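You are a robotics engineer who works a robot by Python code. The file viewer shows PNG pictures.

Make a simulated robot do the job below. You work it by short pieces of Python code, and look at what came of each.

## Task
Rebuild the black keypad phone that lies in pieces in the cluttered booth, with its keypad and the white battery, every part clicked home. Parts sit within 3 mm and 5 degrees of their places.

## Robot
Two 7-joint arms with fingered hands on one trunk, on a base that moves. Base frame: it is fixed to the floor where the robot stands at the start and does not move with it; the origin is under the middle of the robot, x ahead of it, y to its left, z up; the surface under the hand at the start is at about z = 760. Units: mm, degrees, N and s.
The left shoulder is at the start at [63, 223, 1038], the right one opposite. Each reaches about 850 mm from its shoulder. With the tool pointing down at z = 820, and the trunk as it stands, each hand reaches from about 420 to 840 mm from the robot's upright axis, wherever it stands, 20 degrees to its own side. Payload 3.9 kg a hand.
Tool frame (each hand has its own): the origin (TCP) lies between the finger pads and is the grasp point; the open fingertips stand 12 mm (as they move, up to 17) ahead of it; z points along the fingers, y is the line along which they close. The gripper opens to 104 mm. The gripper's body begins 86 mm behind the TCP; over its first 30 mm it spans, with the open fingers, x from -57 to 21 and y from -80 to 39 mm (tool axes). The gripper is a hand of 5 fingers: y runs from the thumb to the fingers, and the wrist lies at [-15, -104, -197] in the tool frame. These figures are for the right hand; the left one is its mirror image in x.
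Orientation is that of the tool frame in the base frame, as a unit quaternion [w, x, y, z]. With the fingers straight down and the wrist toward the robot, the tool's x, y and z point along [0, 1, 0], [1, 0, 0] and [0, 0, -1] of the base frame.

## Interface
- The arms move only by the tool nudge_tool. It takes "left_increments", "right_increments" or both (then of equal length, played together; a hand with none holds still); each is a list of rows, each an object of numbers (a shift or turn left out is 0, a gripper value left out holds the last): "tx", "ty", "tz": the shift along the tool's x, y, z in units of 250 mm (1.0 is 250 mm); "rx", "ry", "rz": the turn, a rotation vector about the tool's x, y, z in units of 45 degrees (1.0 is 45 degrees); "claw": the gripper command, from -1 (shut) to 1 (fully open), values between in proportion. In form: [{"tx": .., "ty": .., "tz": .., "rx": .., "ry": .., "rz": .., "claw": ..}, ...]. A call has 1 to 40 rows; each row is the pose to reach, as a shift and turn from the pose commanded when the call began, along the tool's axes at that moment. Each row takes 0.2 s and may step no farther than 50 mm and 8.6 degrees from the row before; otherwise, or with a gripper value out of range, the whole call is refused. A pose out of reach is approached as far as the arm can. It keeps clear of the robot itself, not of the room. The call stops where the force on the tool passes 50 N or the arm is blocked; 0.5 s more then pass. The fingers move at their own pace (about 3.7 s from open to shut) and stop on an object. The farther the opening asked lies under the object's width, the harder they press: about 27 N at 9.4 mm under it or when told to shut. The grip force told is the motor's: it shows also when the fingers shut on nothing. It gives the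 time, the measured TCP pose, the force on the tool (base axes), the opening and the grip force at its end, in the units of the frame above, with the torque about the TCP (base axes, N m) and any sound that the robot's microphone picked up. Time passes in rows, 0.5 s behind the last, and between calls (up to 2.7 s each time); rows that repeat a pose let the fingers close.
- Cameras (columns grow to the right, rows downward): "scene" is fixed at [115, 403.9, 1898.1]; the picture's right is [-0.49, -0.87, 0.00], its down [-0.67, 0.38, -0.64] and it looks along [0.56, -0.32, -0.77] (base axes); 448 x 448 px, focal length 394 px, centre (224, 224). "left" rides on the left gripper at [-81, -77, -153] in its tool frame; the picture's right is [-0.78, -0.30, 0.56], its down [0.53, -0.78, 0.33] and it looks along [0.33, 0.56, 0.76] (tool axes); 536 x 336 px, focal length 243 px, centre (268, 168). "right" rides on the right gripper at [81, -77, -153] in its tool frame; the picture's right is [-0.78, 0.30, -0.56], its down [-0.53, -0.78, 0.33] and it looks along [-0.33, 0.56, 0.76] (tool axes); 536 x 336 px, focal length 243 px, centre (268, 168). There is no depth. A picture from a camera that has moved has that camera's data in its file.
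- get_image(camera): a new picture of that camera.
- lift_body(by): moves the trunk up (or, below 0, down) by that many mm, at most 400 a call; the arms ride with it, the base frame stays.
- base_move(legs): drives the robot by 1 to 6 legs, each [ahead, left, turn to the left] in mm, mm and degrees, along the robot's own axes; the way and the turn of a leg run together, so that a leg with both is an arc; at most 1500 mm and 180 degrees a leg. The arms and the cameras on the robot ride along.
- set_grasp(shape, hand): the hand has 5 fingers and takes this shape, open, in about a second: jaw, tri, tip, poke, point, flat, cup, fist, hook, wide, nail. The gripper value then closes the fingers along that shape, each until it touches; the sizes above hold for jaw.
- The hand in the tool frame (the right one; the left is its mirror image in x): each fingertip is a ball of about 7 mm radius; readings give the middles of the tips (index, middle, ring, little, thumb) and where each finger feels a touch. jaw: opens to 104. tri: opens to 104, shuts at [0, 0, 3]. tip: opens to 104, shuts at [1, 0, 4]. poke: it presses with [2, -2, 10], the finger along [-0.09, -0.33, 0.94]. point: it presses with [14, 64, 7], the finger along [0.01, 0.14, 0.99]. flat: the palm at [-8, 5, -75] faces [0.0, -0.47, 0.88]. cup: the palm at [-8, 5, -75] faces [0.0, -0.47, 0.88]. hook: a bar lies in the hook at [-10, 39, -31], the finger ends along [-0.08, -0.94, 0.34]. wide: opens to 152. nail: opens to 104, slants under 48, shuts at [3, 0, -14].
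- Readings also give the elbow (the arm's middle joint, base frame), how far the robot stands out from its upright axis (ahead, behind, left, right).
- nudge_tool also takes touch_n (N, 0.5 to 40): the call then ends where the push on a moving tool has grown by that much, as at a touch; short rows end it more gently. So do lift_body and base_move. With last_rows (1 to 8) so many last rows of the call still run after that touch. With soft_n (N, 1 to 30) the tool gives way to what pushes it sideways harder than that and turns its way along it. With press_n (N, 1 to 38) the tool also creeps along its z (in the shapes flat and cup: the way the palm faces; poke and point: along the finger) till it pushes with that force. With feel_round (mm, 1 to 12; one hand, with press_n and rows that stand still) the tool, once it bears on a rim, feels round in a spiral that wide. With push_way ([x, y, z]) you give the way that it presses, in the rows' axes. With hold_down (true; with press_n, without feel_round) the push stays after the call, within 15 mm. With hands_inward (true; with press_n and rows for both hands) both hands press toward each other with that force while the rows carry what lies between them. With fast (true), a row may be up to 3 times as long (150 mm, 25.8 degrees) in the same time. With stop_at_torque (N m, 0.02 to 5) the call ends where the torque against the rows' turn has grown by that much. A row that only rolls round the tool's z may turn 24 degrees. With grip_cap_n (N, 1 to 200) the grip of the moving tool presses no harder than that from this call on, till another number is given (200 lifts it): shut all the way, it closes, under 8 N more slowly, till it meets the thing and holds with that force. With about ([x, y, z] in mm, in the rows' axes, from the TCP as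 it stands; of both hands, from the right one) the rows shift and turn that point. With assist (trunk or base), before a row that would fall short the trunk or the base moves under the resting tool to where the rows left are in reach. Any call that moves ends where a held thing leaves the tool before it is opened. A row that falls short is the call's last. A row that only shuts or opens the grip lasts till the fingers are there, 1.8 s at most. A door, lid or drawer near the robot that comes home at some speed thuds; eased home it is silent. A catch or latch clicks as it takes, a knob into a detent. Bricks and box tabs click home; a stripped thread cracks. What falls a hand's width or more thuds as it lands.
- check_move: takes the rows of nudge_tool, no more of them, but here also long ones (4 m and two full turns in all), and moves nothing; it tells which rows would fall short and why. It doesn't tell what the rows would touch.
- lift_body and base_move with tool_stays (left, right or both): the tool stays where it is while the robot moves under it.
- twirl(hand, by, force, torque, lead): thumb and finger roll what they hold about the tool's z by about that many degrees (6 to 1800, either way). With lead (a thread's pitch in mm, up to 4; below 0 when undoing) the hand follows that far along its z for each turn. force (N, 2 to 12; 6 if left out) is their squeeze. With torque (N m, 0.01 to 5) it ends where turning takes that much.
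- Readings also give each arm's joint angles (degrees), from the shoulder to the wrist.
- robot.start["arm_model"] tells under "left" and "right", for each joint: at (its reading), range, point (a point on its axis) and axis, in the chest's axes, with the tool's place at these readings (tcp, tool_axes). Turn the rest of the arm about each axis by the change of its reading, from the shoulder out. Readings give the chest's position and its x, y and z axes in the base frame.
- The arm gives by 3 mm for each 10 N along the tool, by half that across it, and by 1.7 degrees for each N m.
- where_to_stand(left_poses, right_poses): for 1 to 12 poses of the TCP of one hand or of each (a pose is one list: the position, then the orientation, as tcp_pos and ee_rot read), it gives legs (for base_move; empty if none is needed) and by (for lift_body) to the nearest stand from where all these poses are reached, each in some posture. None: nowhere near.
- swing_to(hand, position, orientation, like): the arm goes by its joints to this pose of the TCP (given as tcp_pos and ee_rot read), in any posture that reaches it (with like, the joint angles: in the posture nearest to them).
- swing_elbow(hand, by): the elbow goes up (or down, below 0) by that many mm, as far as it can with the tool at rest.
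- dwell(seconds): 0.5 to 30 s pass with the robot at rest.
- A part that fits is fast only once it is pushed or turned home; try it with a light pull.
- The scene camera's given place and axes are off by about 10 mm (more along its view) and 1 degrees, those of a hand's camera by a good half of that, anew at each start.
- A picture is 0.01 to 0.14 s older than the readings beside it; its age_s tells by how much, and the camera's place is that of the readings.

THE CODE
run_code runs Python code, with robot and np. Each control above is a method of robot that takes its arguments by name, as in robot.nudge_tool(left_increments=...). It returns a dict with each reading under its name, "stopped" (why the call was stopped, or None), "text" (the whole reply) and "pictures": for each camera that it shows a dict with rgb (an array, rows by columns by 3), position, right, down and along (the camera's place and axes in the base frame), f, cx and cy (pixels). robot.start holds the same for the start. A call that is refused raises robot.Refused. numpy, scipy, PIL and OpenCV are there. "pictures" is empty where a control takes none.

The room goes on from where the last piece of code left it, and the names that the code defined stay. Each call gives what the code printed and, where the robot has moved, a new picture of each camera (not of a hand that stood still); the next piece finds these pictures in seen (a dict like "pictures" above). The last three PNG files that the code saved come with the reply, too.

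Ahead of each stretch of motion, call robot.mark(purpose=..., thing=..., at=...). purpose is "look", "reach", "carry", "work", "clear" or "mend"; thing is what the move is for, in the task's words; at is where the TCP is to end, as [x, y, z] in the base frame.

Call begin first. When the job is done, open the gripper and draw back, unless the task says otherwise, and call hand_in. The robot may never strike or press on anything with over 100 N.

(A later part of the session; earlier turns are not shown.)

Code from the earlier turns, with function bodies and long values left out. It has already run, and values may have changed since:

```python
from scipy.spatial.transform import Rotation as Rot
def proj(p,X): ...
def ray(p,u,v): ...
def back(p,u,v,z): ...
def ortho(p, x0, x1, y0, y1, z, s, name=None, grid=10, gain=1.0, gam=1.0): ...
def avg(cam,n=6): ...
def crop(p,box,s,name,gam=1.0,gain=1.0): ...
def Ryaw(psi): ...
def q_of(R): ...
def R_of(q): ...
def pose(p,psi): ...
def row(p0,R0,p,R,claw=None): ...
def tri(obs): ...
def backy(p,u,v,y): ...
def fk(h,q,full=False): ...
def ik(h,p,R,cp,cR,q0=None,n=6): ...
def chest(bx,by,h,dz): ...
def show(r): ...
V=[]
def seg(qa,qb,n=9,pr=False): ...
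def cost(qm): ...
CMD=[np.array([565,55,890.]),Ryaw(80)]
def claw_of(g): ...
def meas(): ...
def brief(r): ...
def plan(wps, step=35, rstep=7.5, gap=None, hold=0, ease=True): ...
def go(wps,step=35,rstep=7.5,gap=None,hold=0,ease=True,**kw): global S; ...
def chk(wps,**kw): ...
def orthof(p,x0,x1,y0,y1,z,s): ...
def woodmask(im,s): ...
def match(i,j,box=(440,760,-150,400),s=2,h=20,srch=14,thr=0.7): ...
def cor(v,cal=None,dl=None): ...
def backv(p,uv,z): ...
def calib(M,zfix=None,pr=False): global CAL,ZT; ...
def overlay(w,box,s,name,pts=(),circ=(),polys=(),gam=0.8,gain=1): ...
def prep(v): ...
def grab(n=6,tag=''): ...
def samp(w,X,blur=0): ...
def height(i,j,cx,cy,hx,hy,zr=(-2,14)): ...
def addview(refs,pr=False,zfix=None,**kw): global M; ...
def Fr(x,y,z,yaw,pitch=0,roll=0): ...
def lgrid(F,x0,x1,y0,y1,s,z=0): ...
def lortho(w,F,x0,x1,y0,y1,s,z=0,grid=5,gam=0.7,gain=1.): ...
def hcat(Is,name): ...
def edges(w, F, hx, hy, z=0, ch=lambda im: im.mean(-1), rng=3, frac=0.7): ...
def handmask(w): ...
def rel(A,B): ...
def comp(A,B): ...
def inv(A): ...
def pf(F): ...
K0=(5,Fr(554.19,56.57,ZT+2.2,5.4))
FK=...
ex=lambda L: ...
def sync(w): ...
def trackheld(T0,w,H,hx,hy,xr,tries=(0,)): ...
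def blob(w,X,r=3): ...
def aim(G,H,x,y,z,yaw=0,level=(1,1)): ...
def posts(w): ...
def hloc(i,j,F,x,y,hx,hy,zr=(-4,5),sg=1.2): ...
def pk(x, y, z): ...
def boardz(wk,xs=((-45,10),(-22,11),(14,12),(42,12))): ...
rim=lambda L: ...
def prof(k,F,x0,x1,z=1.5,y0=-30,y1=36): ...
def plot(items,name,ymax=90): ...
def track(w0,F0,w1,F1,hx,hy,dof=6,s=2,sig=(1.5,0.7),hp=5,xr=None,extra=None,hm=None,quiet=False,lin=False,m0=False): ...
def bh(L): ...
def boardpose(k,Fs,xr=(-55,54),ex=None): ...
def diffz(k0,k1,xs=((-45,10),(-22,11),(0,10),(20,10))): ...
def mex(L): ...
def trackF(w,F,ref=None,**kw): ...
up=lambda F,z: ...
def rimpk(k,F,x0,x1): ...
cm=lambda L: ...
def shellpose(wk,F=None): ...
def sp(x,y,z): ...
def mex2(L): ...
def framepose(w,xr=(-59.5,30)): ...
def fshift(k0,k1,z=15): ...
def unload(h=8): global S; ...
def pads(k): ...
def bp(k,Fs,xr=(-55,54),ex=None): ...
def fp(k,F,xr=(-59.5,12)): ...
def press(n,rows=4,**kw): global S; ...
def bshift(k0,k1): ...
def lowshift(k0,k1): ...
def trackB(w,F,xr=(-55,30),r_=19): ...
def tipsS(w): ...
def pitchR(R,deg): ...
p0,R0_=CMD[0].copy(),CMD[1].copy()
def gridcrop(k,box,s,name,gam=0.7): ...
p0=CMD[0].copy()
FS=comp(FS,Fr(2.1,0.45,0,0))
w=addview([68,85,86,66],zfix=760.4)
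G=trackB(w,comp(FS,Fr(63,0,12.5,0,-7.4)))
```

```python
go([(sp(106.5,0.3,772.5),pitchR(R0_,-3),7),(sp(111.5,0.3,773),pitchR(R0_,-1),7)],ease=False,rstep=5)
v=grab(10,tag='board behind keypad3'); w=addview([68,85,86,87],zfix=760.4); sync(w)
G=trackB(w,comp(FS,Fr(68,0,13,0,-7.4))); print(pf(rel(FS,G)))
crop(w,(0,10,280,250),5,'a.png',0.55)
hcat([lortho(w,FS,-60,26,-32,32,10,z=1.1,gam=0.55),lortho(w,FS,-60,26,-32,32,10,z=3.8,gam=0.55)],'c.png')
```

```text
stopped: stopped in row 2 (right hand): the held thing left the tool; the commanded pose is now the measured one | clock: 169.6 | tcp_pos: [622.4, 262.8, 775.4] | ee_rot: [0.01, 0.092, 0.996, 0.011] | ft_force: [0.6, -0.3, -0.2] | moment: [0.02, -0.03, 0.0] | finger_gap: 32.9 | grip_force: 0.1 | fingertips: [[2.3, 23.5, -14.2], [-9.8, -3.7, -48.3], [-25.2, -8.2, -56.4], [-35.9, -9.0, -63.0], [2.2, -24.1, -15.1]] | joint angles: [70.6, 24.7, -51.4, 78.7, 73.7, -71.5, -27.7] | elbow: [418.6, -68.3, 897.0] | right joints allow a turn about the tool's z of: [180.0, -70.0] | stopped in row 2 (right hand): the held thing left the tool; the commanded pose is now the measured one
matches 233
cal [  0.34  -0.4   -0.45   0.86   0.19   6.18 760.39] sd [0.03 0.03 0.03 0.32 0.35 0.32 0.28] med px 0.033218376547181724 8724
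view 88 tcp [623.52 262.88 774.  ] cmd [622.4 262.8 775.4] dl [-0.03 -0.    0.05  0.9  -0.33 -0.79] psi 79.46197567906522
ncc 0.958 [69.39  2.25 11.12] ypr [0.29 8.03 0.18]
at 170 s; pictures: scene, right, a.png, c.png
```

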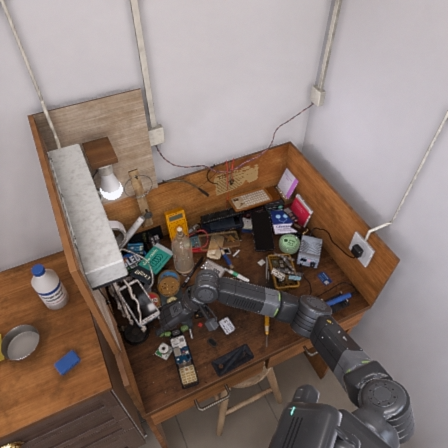

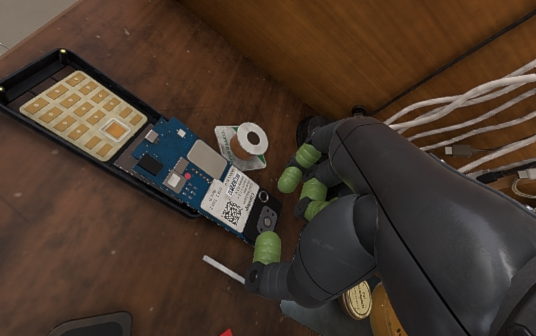

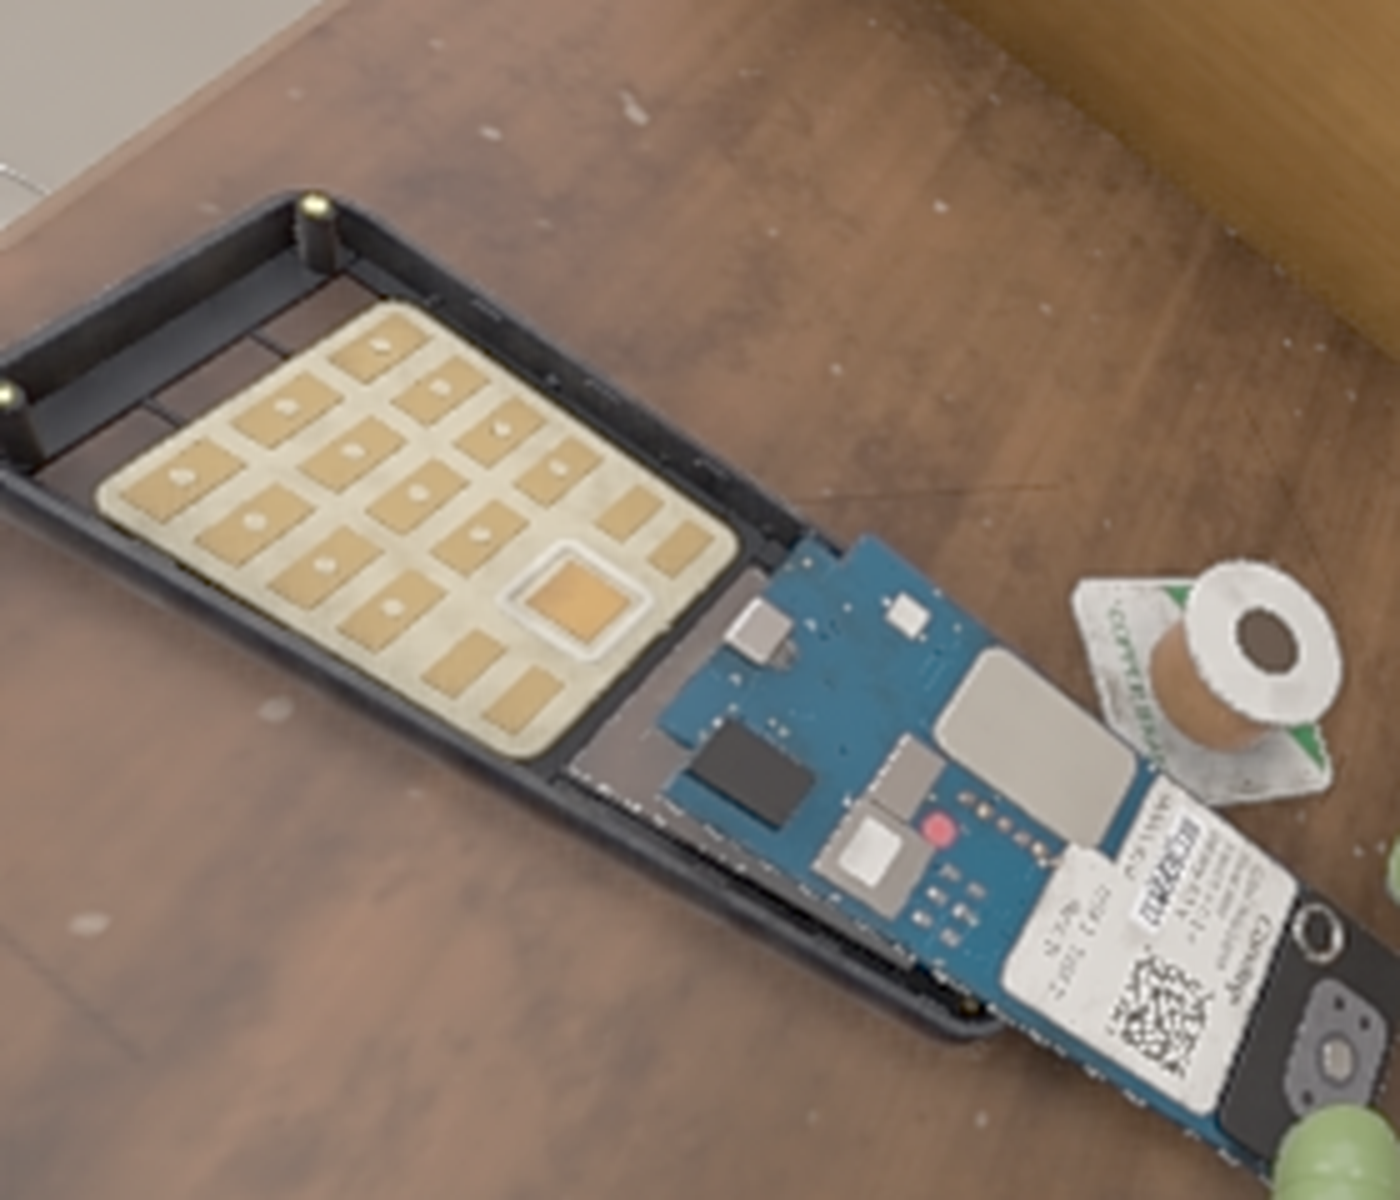

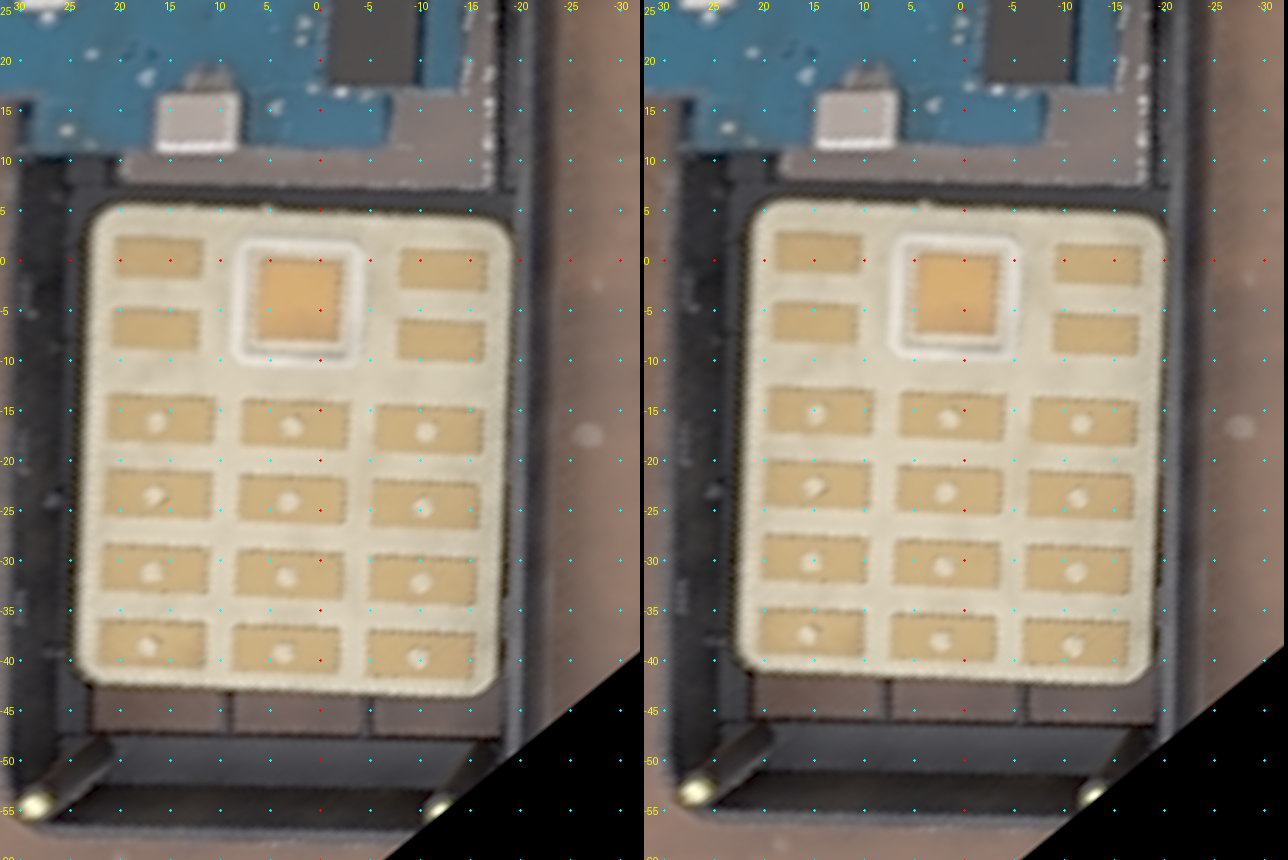

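```python
GB=G; FSold=FS
robot.mark(purpose='mend',thing='main board',at=sp(44,2.1,764.5).tolist())
go([(sp(100,1,783),79.6,12),(sp(55,2,784),79.6),(sp(44,2.1,774),79.6,10)],step=22,gap=47)
v=grab(10,tag='board regrip hover'); w=addview([76,77,82,84,68],zfix=760.4); sync(w)
crop(w,(120,100,340,290),6,'a.png',0.55)
hcat([lortho(w,FS,-60,26,-32,32,10,z=1.1,gam=0.55),lortho(w,FS,-60,26,-32,32,10,z=3.8,gam=0.55)],'c.png')
n=len(V)-1
FKc=comp(FS,Fr(-18,1.2,3.5,-1.5))
for y in (13.3,0,-13.3): print('keypad',y,[hloc(n,88,FKc,x,y,3.7,6.5,sg=1.5) for x in (-19.5,-12,-4.5,3,11.5,18.5)])
F1=comp(FS,Fr(7,1.2,1,-1.2))
print('grid',[hloc(n,88,F1,-54,y,1.8,3,sg=1.2) for y in (7,-7)],'posts',[hloc(n,88,up(F1,10.5),-55.9,y,2.5,2.5,sg=2.0) for y in (19,-19)])
print('table',[hloc(n,88,FS,x,y,8,8,sg=2.0) for x,y in ((-18,-33),(10,-38),(-20,45),(-45,45),(10,45))])
```

```text
stopped: None | clock: 171.2 | tcp_pos: [557.6, 274.2, 773.3] | ee_rot: [0.0, 0.094, 0.996, 0.002] | ft_force: [-0.3, -0.9, 0.1] | moment: [0.02, 0.06, 0.02] | finger_gap: 46.7 | grip_force: 0.1 | fingertips: [[1.5, 31.2, -15.0], [-9.3, -3.5, -46.8], [-24.6, -7.7, -54.9], [-36.0, -9.2, -61.5], [0.7, -31.2, -14.5]] | joint angles: [66.8, 27.0, -52.9, 93.5, 69.4, -73.1, -15.3] | elbow: [408.2, -85.8, 878.1] | right joints allow a turn about the tool's z of: [180.0, -140.0]
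matches 259
cal [  0.34  -0.4   -0.45   0.86   0.19   6.19 760.39] sd [0.03 0.03 0.03 0.32 0.35 0.32 0.28] med px 0.033164909242363476 8983
view 89 tcp [558.32 274.75 772.87] cmd [558.21 275.26 774.  ] dl [ 0.02  0.06  0.04  0.35  0.21 -0.09] psi 79.34991827197865
keypad 13.3 ['3.53(0.99)', '3.63(0.98)', '3.68(0.99)', '3.68(0.99)', '3.78(0.99)', '3.68(0.99)']
keypad 0 ['3.68(0.99)', '3.58(0.99)', '3.58(0.99)', '3.63(0.99)', '4.48(0.99)', '3.88(0.98)']
keypad -13.3 ['3.18(0.96)', '3.58(0.99)', '3.63(0.99)', '3.73(0.99)', '3.78(0.99)', '3.98(0.99)']
grid ['-0.47(0.95)', '0.83(0.96)'] posts ['11.68(0.99)', '10.43(0.79)']
table ['-0.47(0.95)', '-0.27(0.97)', '-0.72(0.93)', '0.03(0.98)', '-0.42(0.98)']
at 171 s; pictures: scene, right, a.png, c.png
```

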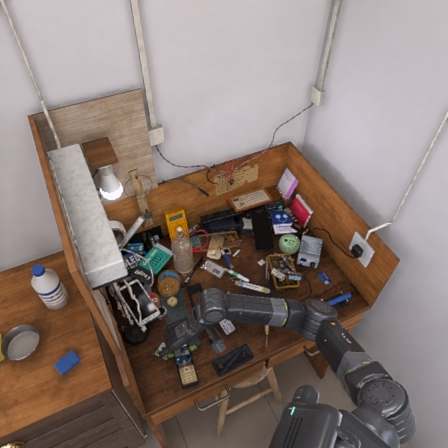

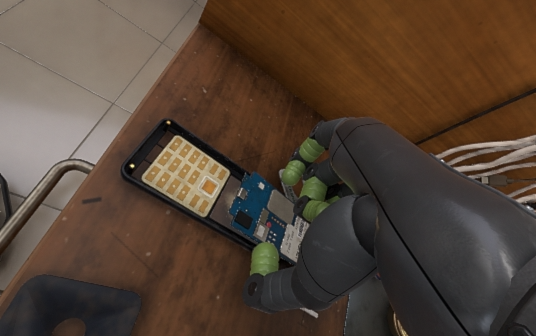

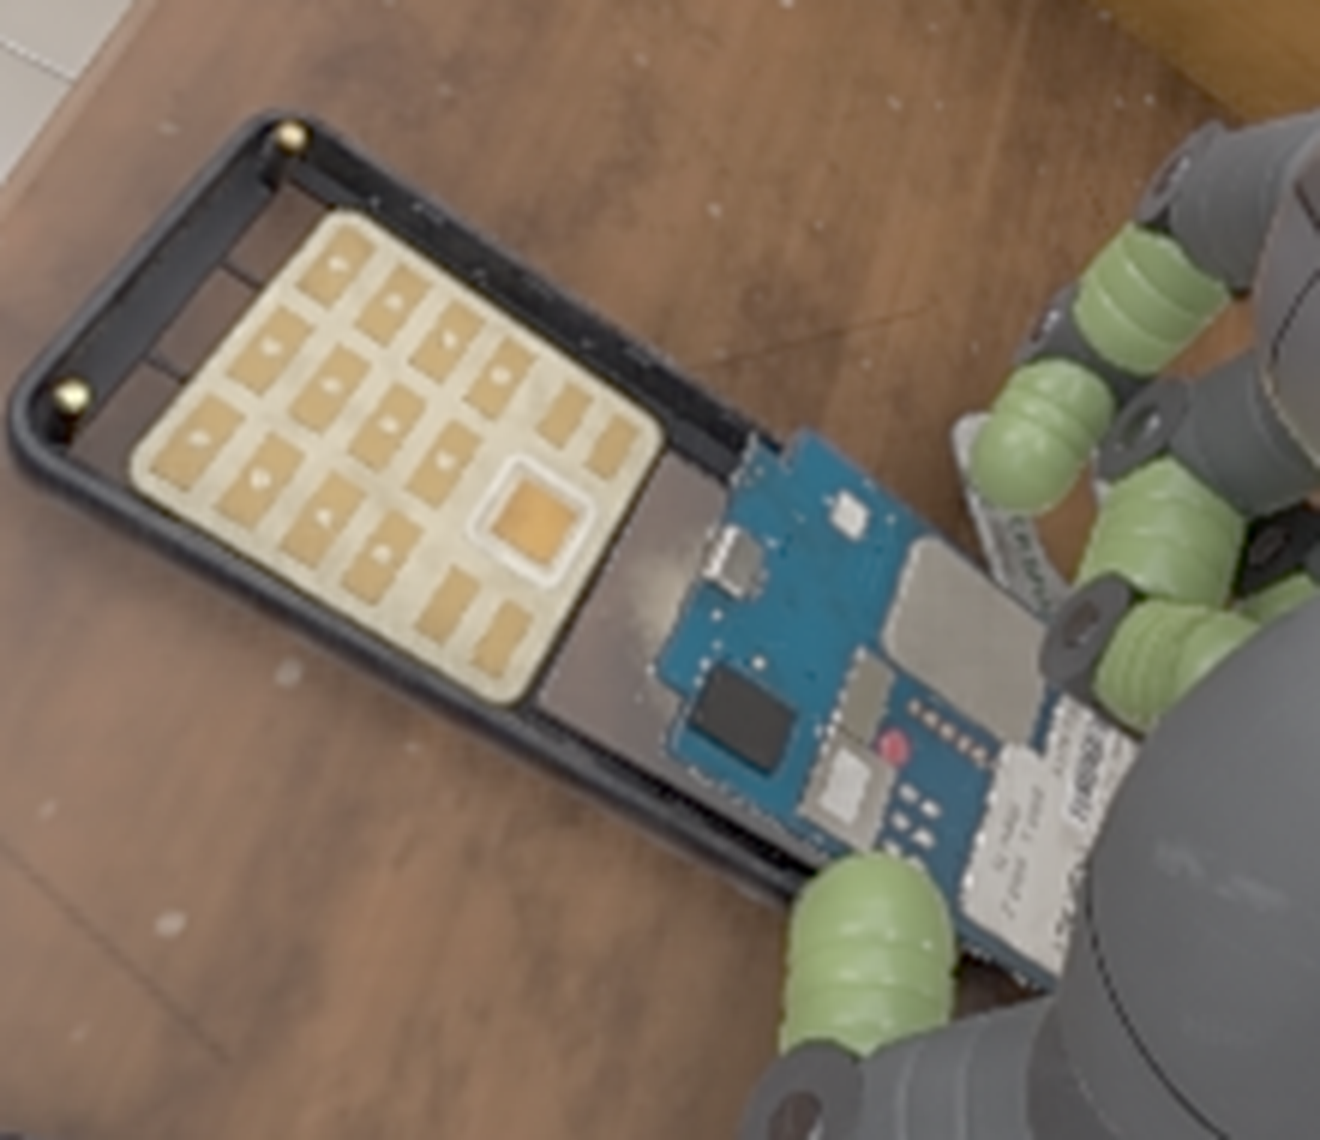

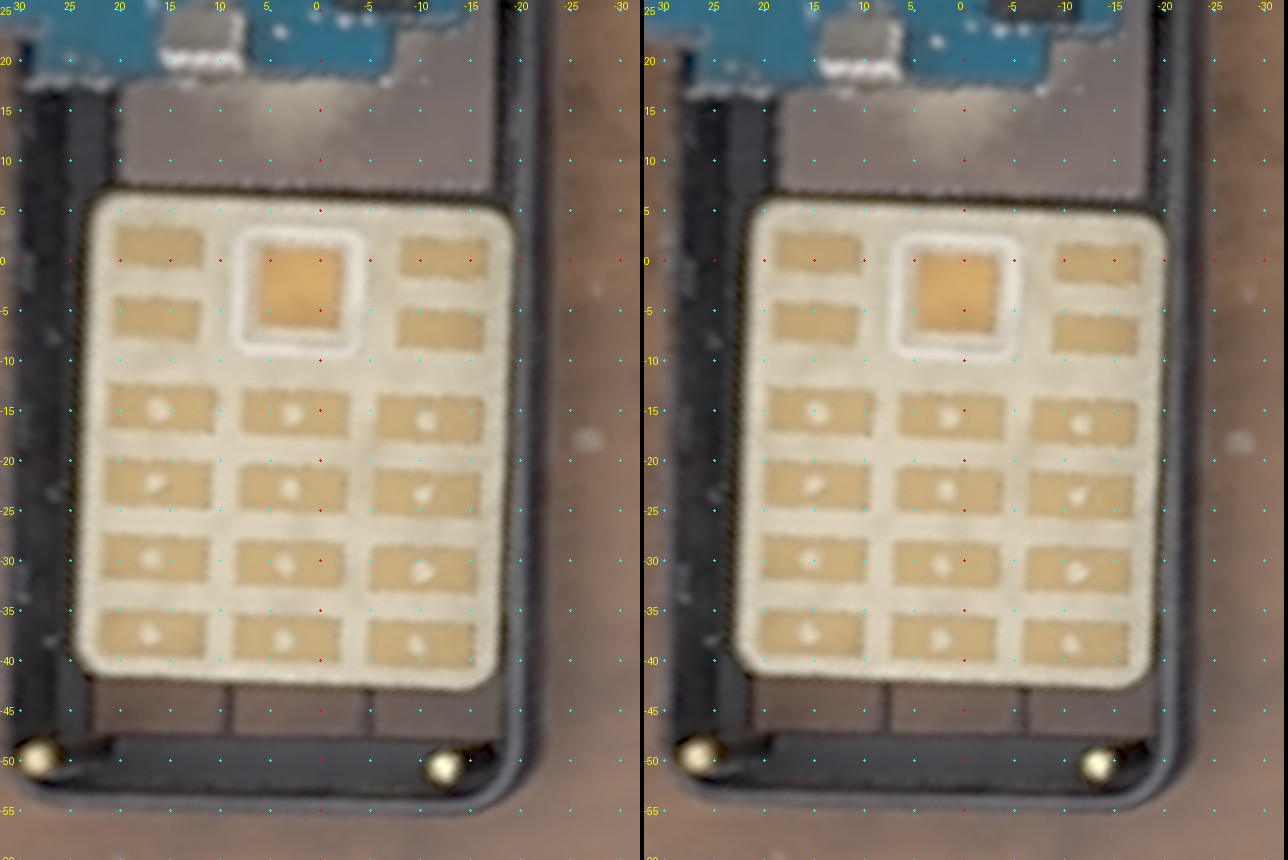

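```python
go([(sp(44,2.2,764.8),79.6)],step=5)
v=grab(6,tag='board regrip astride'); w=addview([89,77,82],zfix=760.4); sync(w); tipsS(w)
G=trackB(w,GB,xr=(-55,0)); print(pf(rel(FS,G)))
crop(w,(120,100,340,290),6,'a.png',0.55);
```

```text
stopped: None | clock: 172.3 | tcp_pos: [556.2, 275.4, 765.4] | ee_rot: [-0.001, 0.089, 0.996, 0.001] | ft_force: [-0.3, -0.2, -0.5] | moment: [-0.01, -0.01, -0.04] | finger_gap: 46.7 | grip_force: 0.1 | fingertips: [[1.5, 31.2, -15.0], [-9.3, -3.5, -46.8], [-24.6, -7.7, -54.9], [-36.0, -9.2, -61.5], [0.7, -31.2, -14.5]] | joint angles: [66.1, 26.9, -53.2, 93.1, 69.2, -72.5, -16.1] | elbow: [407.6, -82.2, 877.2] | right joints allow a turn about the tool's z of: [180.0, -140.0]
matches 145
cal [  0.34  -0.39  -0.45   0.86   0.19   6.18 760.4 ] sd [0.03 0.03 0.03 0.32 0.35 0.32 0.28] med px 0.03320137158906181 9128
view 90 tcp [556.7  275.77 764.81] cmd [558.23 275.35 764.8 ] dl [ 0.02 -0.01 -0.01 -0.66 -0.11  0.44] psi 79.85661480600822
[array([40.7, 33.5, 19.5]), array([ 42. , -28.9,  18.8])]
ncc 0.837 [69.62  2.9   9.79] ypr [ 1.11  9.87 -0.46]
at 172 s; pictures: scene, right, a.png
```

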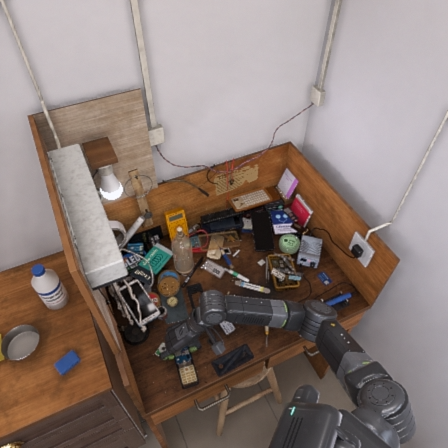

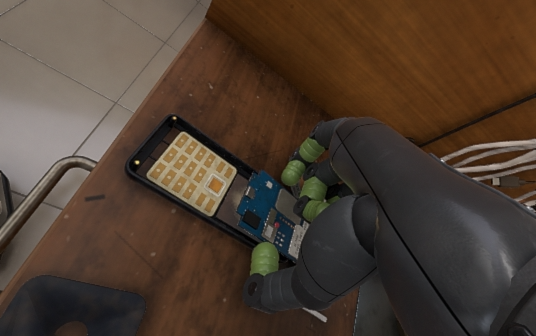

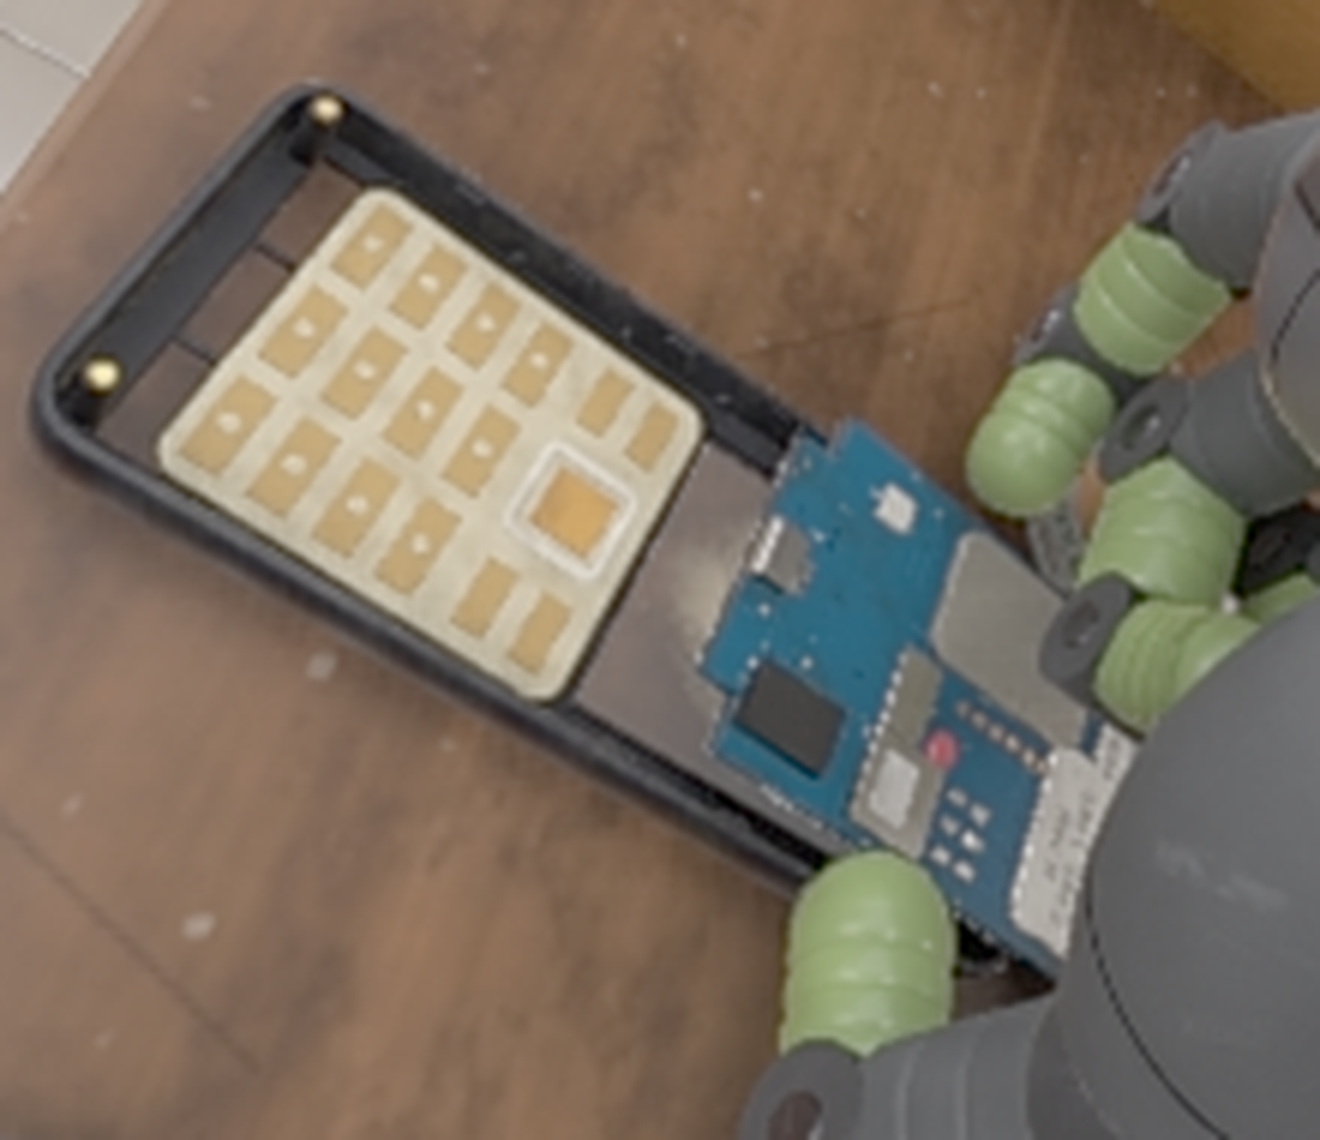

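```python
S=robot.nudge_tool(right_increments=[{'claw':-1}]*2,grip_cap_n=6); brief(S)
R1_=CMD[1].copy()
go([(sp(41,2.2,776.5),pitchR(R1_,5))],step=5)
v=grab(6,tag='board raised'); w=addview([89,76,82],zfix=760.4); sync(w); tipsS(w)
G=trackB(w,comp(FS,Fr(67,2.3,19,0.3,16)),xr=(-55,0)); print(pf(rel(FS,G)))
crop(w,(120,100,340,290),6,'a.png',0.55);
```

```text
stopped: None | clock: 173.6 | tcp_pos: [556.3, 275.5, 765.7] | ee_rot: [-0.001, 0.089, 0.996, 0.001] | ft_force: [0.4, 0.2, 0.3] | mean force: [-0.03, -0.15, 0.14] | moment: [0.03, -0.01, 0.01] | finger_gap: 37.9 | grip_force: 5.4 | fingertips: [[2.0, 26.9, -13.2], [-9.2, -2.7, -52.5], [-24.0, -7.2, -60.5], [-35.7, -8.4, -66.8], [0.4, -28.4, -14.8]] | touch: [[-1.8, 21.6, -7.6], -, -, -, [-2.1, -21.9, -6.9]] | joint angles: [66.1, 26.9, -53.2, 93.1, 69.2, -72.5, -16.1] | elbow: [407.6, -82.2, 877.2] | right joints allow a turn about the tool's z of: [180.0, -140.0]
stopped: None | clock: 174.8 | tcp_pos: [555.5, 276.0, 775.7] | ee_rot: [-0.043, 0.088, 0.995, 0.001] | ft_force: [-0.5, 0.1, 0.1] | moment: [-0.02, 0.0, -0.03] | finger_gap: 37.9 | grip_force: 5.8 | fingertips: [[2.0, 26.9, -13.2], [-9.1, -1.7, -57.9], [-24.0, -4.1, -65.5], [-36.6, -4.8, -70.0], [0.4, -28.4, -14.8]] | touch: [[-2.7, 22.5, -8.0], -, -, -, [-2.2, -22.2, -7.0]] | joint angles: [67.6, 26.0, -51.7, 89.9, 74.1, -75.4, -16.6] | elbow: [413.8, -81.9, 882.9] | right joints allow a turn about the tool's z of: [200.0, -100.0]
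matches 150
cal [  0.34  -0.4   -0.45   0.87   0.19   6.16 760.4 ] sd [0.03 0.03 0.03 0.32 0.35 0.32 0.28] med px 0.033147180127503464 9278
view 91 tcp [556.   275.16 776.66] cmd [555.28 275.91 776.5 ] dl [ 0.1  -0.04 -0.01  0.45 -0.65  0.6 ] psi 79.91192072960393
[array([40.7, 28.5, 29.5]), array([ 42.9, -26.7,  31.1])]
ncc 0.863 [68.39  1.97 18.7 ] ypr [ 1.86 12.83 -0.88]
at 175 s; pictures: scene, right, a.png
```

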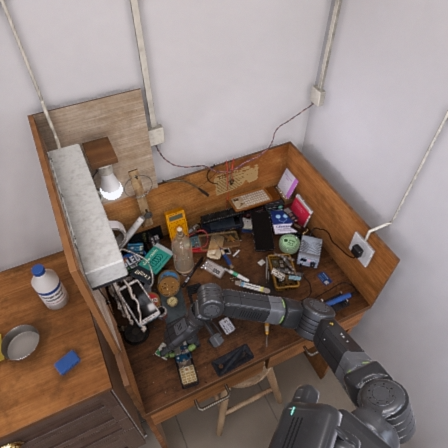

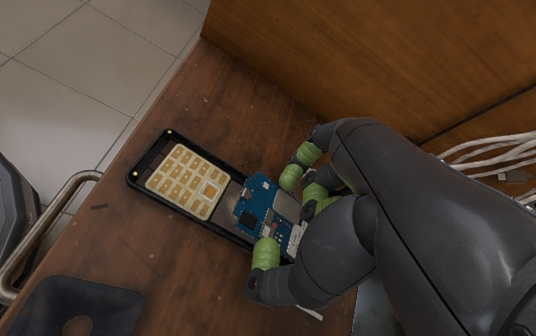

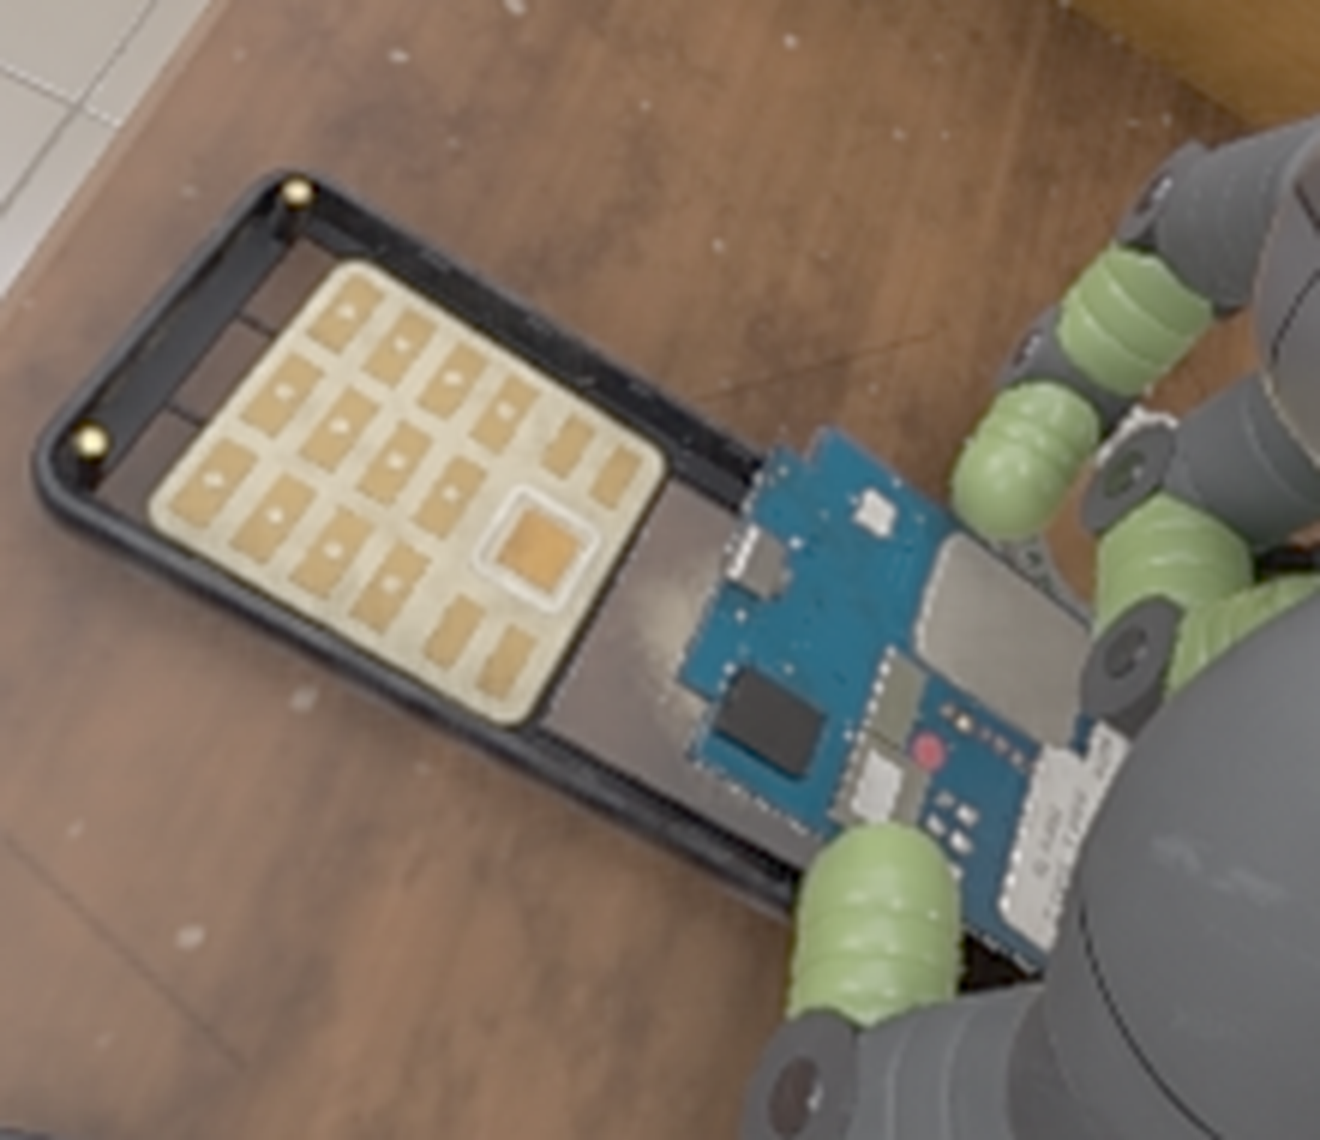

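```python
def trackB2(w,F): return track(cor(V[90]),GB,w,F,55,20.5,xr=(-56,0),sig=(1.5,0.8),hm=bh,lin=True,m0=True)
G=trackB2(w,comp(FS,Fr(68,2.2,20,0.3,12))); print(pf(rel(FS,G))); H=rel((w['tcp'],w['R']),G)
F1=comp(FS,Fr(6.7,1.35,0,-1.15))
def lineprof(k,F,x0,x1,y0,y1,z,ax):
    Pw,L=lgrid(F,x0,x1,y0,y1,10,z); g=samp(cor(V[k]),Pw); g=(g/255)**2.2
    if ax=='y': return L[0,:,1],g[...,0].mean(0)
    return L[:,0,0],g[...,0].mean(1)
def half(t,g):
    a,b=g[:6].mean(),g[-6:].mean(); f=((g-b)/(a-b)).mean(); return t[0]+0.05+(t[-1]-t[0]-0.1)*f
def dip(t,g):
    d=np.clip(np.linspace(g[:4].mean(),g[-4:].mean(),len(g))-g,0,None); return (t*d).sum()/d.sum()
for k in (88,89,90,91):
    print(k,'bars',[round(dip(*lineprof(k,F1,-53.3,-50.5,y-2,y+2,1.1,'y')),2) for y in (7,-7)],'openL',round(half(*lineprof(k,F1,-52.5,-49.5,18.8,22.8,1.1,'y')),2),
     'openB',[round(half(*lineprof(k,F1,-56.6,-52.2,y-4,y+4,1.1,'x')),2) for y in (12,0,-12)],
     'winL',round(half(*lineprof(k,F1,1.5,3.5,16.5,21,1.3,'y')),2))
    print('   keyL',[round(half(*lineprof(k,F1,x-5,x+5,19.2,22.6,3.7,'y')),2) for x in (-39,-25,-10)],'keyR',[round(half(*lineprof(k,F1,x-5,x+5,-23.2,-19.8,3.7,'y')),2) for x in (-39,-25,-10)],
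     'keyB',[round(half(*lineprof(k,F1,-50.8,-47.4,y-4,y+4,3.7,'x')),2) for y in (12,0,-12)],'keyT',[round(half(*lineprof(k,F1,-2.6,0.2,y-4,y+4,3.7,'x')),2) for y in (12,0,-12)])
FSx=FS; FS=F1
for k in (89,90,91): print(posts(cor(V[k])))
FS=FSx
print('K0',K0[0],pf(K0[1]))
Gk=track(cor(V[K0[0]]),K0[1],cor(V[90]),comp(F1,Fr(-25,-0.5,3.7,0)),22,19,dof=3); print(pf(rel(F1,Gk)))
```

```text
ncc 0.978 [68.37  1.35 20.01] ypr [ 0.85 10.68 -0.54]
code137:5: RuntimeWarning: invalid value encountered in power
  Pw,L=lgrid(F,x0,x1,y0,y1,10,z); g=samp(cor(V[k]),Pw); g=(g/255)**2.2
88 bars [np.float64(6.76), np.float64(-7.19)] openL 19.73 openB [np.float64(-53.83), np.float64(-53.87), np.float64(-53.96)] winL 18.76
   keyL [np.float64(20.08), np.float64(19.97), np.float64(19.91)] keyR [np.float64(-20.62), np.float64(-20.92), np.float64(-21.26)] keyB [np.float64(-48.14), np.float64(-48.35), np.float64(-48.64)] keyT [np.float64(-1.41), np.float64(-1.67), np.float64(-1.84)]
89 bars [np.float64(6.84), np.float64(-7.14)] openL 19.84 openB [np.float64(-54.21), np.float64(-54.19), np.float64(-56.68)] winL 18.26
   keyL [np.float64(20.13), np.float64(20.01), np.float64(19.93)] keyR [np.float64(-20.67), np.float64(-20.96), np.float64(-21.25)] keyB [np.float64(-48.33), np.float64(-48.6), np.float64(-48.82)] keyT [np.float64(-1.55), np.float64(-1.77), np.float64(-1.95)]
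90 bars [np.float64(6.82), np.float64(-7.19)] openL 19.82 openB [np.float64(-54.09), np.float64(-54.18), np.float64(-56.64)] winL 17.98
   keyL [np.float64(20.12), np.float64(20.0), np.float64(19.93)] keyR [np.float64(-20.66), np.float64(-20.95), np.float64(-21.23)] keyB [np.float64(-48.36), np.float64(-48.55), np.float64(-48.94)] keyT [np.float64(-1.56), np.float64(-1.81), np.float64(-1.96)]
91 bars [np.float64(6.86), np.float64(-7.12)] openL 19.95 openB [np.float64(-54.17), np.float64(-54.18), np.float64(-53.89)] winL 18.2
   keyL [np.float64(20.14), np.float64(20.02), np.float64(19.95)] keyR [np.float64(-20.6), np.float64(-20.86), np.float64(-21.22)] keyB [np.float64(-48.34), np.float64(-48.6), np.float64(-48.88)] keyT [np.float64(-1.55), np.float64(-1.75), np.float64(-1.92)]
[[-56.04, 19.23], [-55.91, -18.82]]
[[-56.14, 19.31], [-55.93, -18.76]]
[[-56.09, 19.21], [-55.98, -18.77]]
K0 5 [554.19  56.57 762.62] ypr [5.4 0.  0. ]
ncc 0.978 [-25.5  -0.8   3.7] ypr [-1.28  0.    0.  ]
at 175 s; pictures: none, as the robot has not moved
```

```python
FS=F1
def edgepose(x,y,z,pit,yaw=0,roll=0):
    Rb=Rot.from_euler('ZYX',[yaw,pit,roll],degrees=True).as_matrix()
    Gd=(np.array([x,y,z])-Rb@[-56.5,0,-3.05],Rb); return comp(comp(FS,Gd),inv(H))
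def edgeof(G): 
    Q=rel(FS,G); return Q[0]+Q[1]@[-56.5,0,-3.05]
T_=edgepose(3,0,7,-17.5)
print(pf(rel(FS,T_)),T_[0])
chk([T_],step=8,rstep=6)
robot.mark(purpose='mend',thing='keypad',at=T_[0].tolist())
go([T_],step=8,rstep=6)
v=grab(10,tag='pusher hover'); w=addview([89,90,69,63,76],zfix=760.4); sync(w); tipsS(w)
G=trackB2(w,comp((w['tcp'],w['R']),H)); print(pf(rel(FS,G)),'edge',edgeof(G)); H=rel((w['tcp'],w['R']),G)
crop(w,(130,90,350,280),6,'a.png',0.55);
```

```text
[34.37  0.72 11.05] ypr [179.56  23.33 179.44] [555.2  275.09 771.47]
every row is in reach
right fingertips at the last pose, as now bent (base frame): [[554.0, 302.0, 785.0], [541.0, 276.0, 830.0], [552.0, 272.0, 843.0], [561.0, 269.0, 852.0], [543.0, 249.0, 786.0]]
stopped: None | clock: 176.3 | tcp_pos: [556.0, 277.0, 772.5] | ee_rot: [0.202, 0.101, 0.974, -0.016] | ft_force: [0.0, -0.8, 0.3] | moment: [-0.03, 0.02, -0.02] | finger_gap: 37.9 | grip_force: 6.2 | fingertips: [[2.0, 26.9, -13.2], [-9.1, -1.7, -57.9], [-24.0, -4.1, -65.5], [-36.6, -4.8, -70.0], [0.4, -28.4, -14.8]] | touch: [[-1.9, 22.8, -7.5], -, -, -, [-1.8, -22.0, -7.3]] | joint angles: [64.3, 29.3, -59.5, 109.5, 42.0, -70.3, -6.1] | elbow: [399.0, -98.8, 871.1] | right joints allow a turn about the tool's z of: [130.0, -190.0]
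matches 207
cal [  0.34  -0.39  -0.44   0.93   0.21   6.14 760.43] sd [0.03 0.02 0.03 0.32 0.34 0.31 0.28] med px 0.03320745254777738 9485
view 92 tcp [555.59 276.07 773.16] cmd [555.2  275.09 771.47] dl [ 0.07  0.03 -0.11 -0.59 -1.06  0.27] psi 78.14206680122412
[array([27.5, 28.5, 24.4]), array([ 28.3, -26.8,  25.9])]
ncc 0.954 [56.53  1.05 28.76] ypr [ -0.16 -18.18   0.87] edge [3.8  1.24 8.24]
at 176 s; pictures: scene, right, a.png
```

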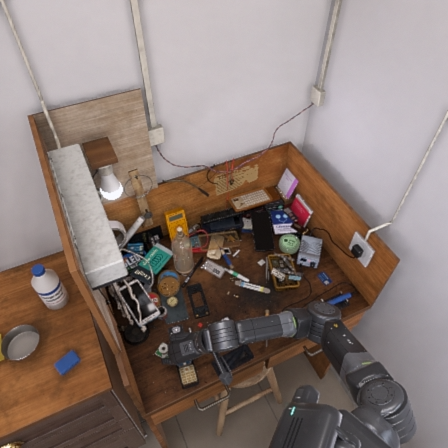

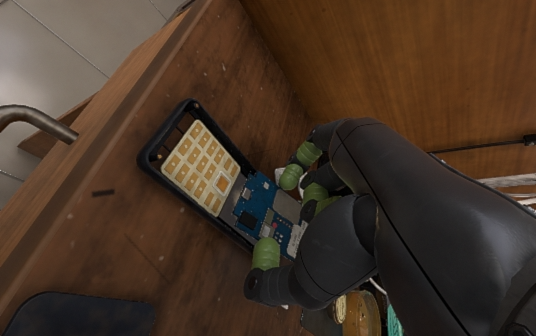

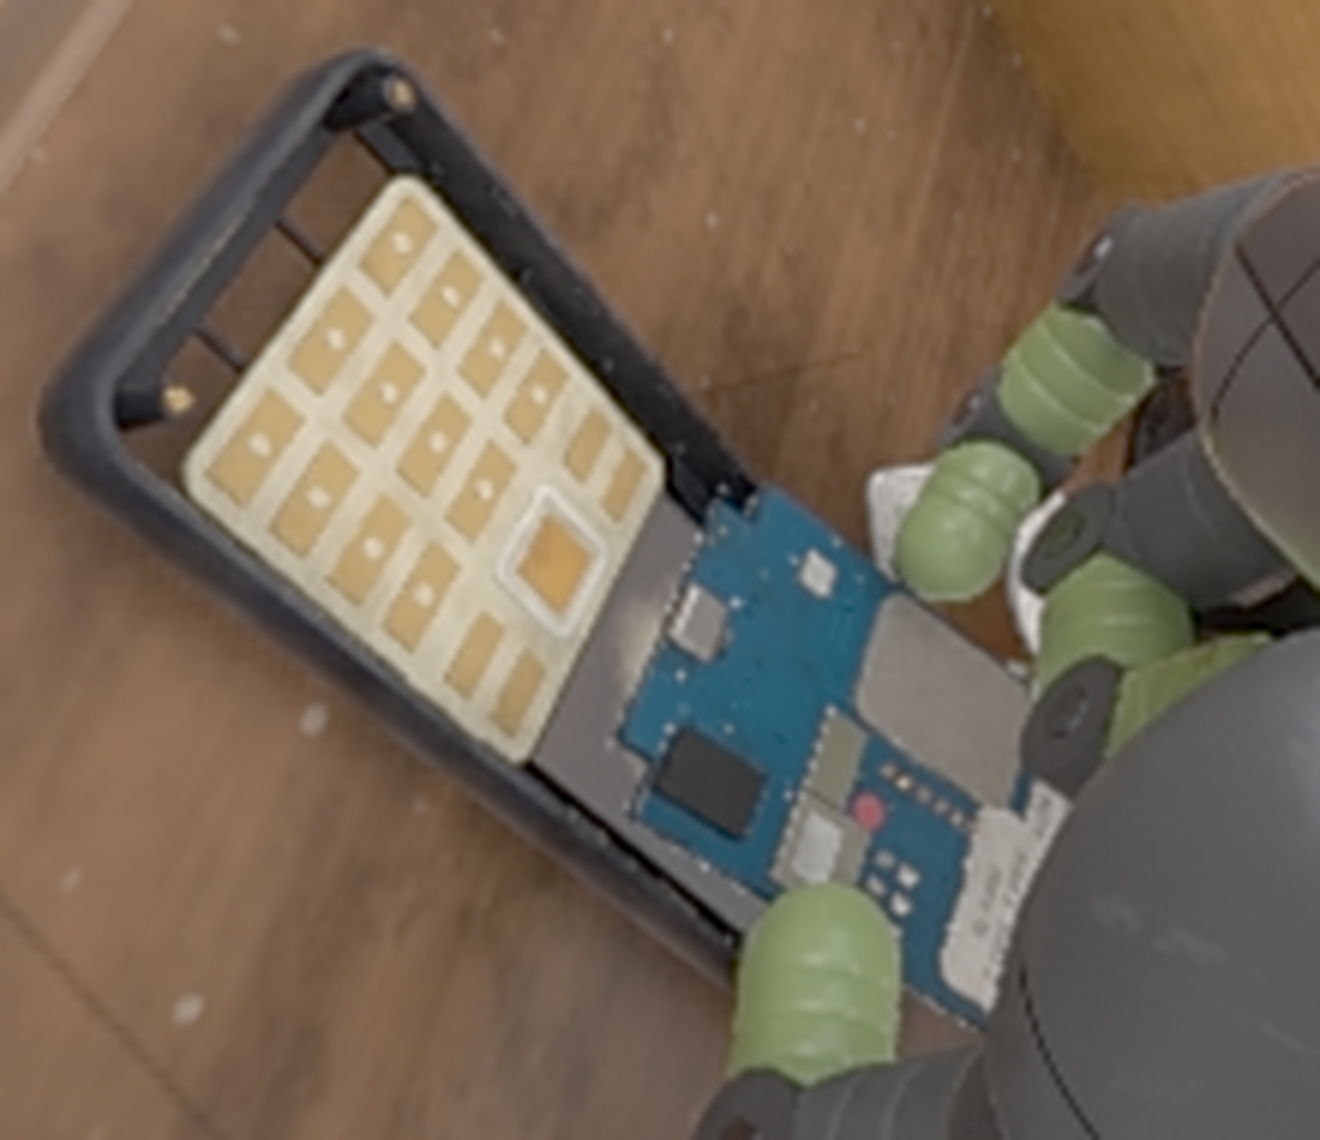

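```python
FK92=comp(FS,Fr(-25.2,-0.47,3.7,-0.95)); FS92=FS
def shell92(w,F):
    ex=lambda L:((L[...,0]<-53.6)|(L[...,1]<-23)|(L[...,1]>22.5))&(np.hypot(np.maximum(-L[...,0]-55,0),np.maximum(np.abs(L[...,1]-0.5)-20,0))<8.3)
    return up(track(cor(V[92]),up(FS92,5),w,up(F,5),0,29,dof=3,xr=(-64,-8),extra=ex,lin=True,sig=(1.5,0.7)),-5)
def key92(w,F): return track(cor(V[92]),FK92,w,F,0,19,dof=3,xr=(-23,14),extra=lambda L:~((L[...,0]<-17)&(L[...,1]<-10)),sig=(2,1,0.7))
def state(tag,refs_=(92,89,69,63)):
    global v,w,G,H,FS,FK
    v=grab(8,tag=tag); w=addview(list(refs_),zfix=760.4); sync(w)
    FS=shell92(w,FS); FK=key92(w,FK)
    G=trackB2(w,comp((w['tcp'],w['R']),H)); H=rel((w['tcp'],w['R']),G)
    print('\nshell moved',pf(rel(FS92,FS)),'\nkeypad',pf(rel(FS,FK)),'\nboard',pf(rel(FS,G)),'edge',edgeof(G))
    crop(w,(130,90,350,280),6,'a.png',0.55)
FK=FK92
d=np.array([1.2,0,2.6])-edgeof(G)
go([(CMD[0]+FS[1]@(d*[0.5,1,0.3]),CMD[1]),(CMD[0]+FS[1]@d,CMD[1])],step=3,ease=False)
state('pusher down')
```

```text
stopped: None | clock: 177.3 | tcp_pos: [552.9, 274.9, 768.1] | ee_rot: [0.202, 0.101, 0.974, -0.016] | ft_force: [-0.1, 0.7, 0.0] | moment: [-0.02, 0.02, 0.03] | finger_gap: 37.9 | grip_force: 6.2 | fingertips: [[2.0, 26.9, -13.2], [-9.1, -1.7, -57.9], [-24.0, -4.1, -65.5], [-36.6, -4.8, -70.0], [0.4, -28.4, -14.8]] | touch: [[-1.8, 22.0, -8.7], -, -, -, [-1.5, -21.8, -7.1]] | joint angles: [63.5, 29.5, -59.8, 109.7, 41.3, -69.9, -5.9] | elbow: [395.0, -97.2, 869.6] | right joints allow a turn about the tool's z of: [130.0, -190.0]
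matches 164
cal [  0.34  -0.39  -0.44   0.86   0.18   6.12 760.43] sd [0.03 0.02 0.03 0.31 0.34 0.31 0.27] med px 0.03321911604680626 9649
view 93 tcp [553.33 275.32 767.51] cmd [552.79 275.38 767.52] dl [ 0.04 -0.02 -0.09  0.17  0.28 -0.61] psi 78.11510898315223
ncc 0.976 ncc 0.99 ncc 0.959 
shell moved [-0.02  0.05  0.  ] ypr [-0.11  0.    0.  ] 
keypad [-25.18  -0.56   3.7 ] ypr [-0.92  0.    0.  ] 
board [54.65  0.12 22.86] ypr [  0.07 -18.     0.97] edge [1.86 0.1  2.5 ]
at 177 s; pictures: scene, right, a.png
```

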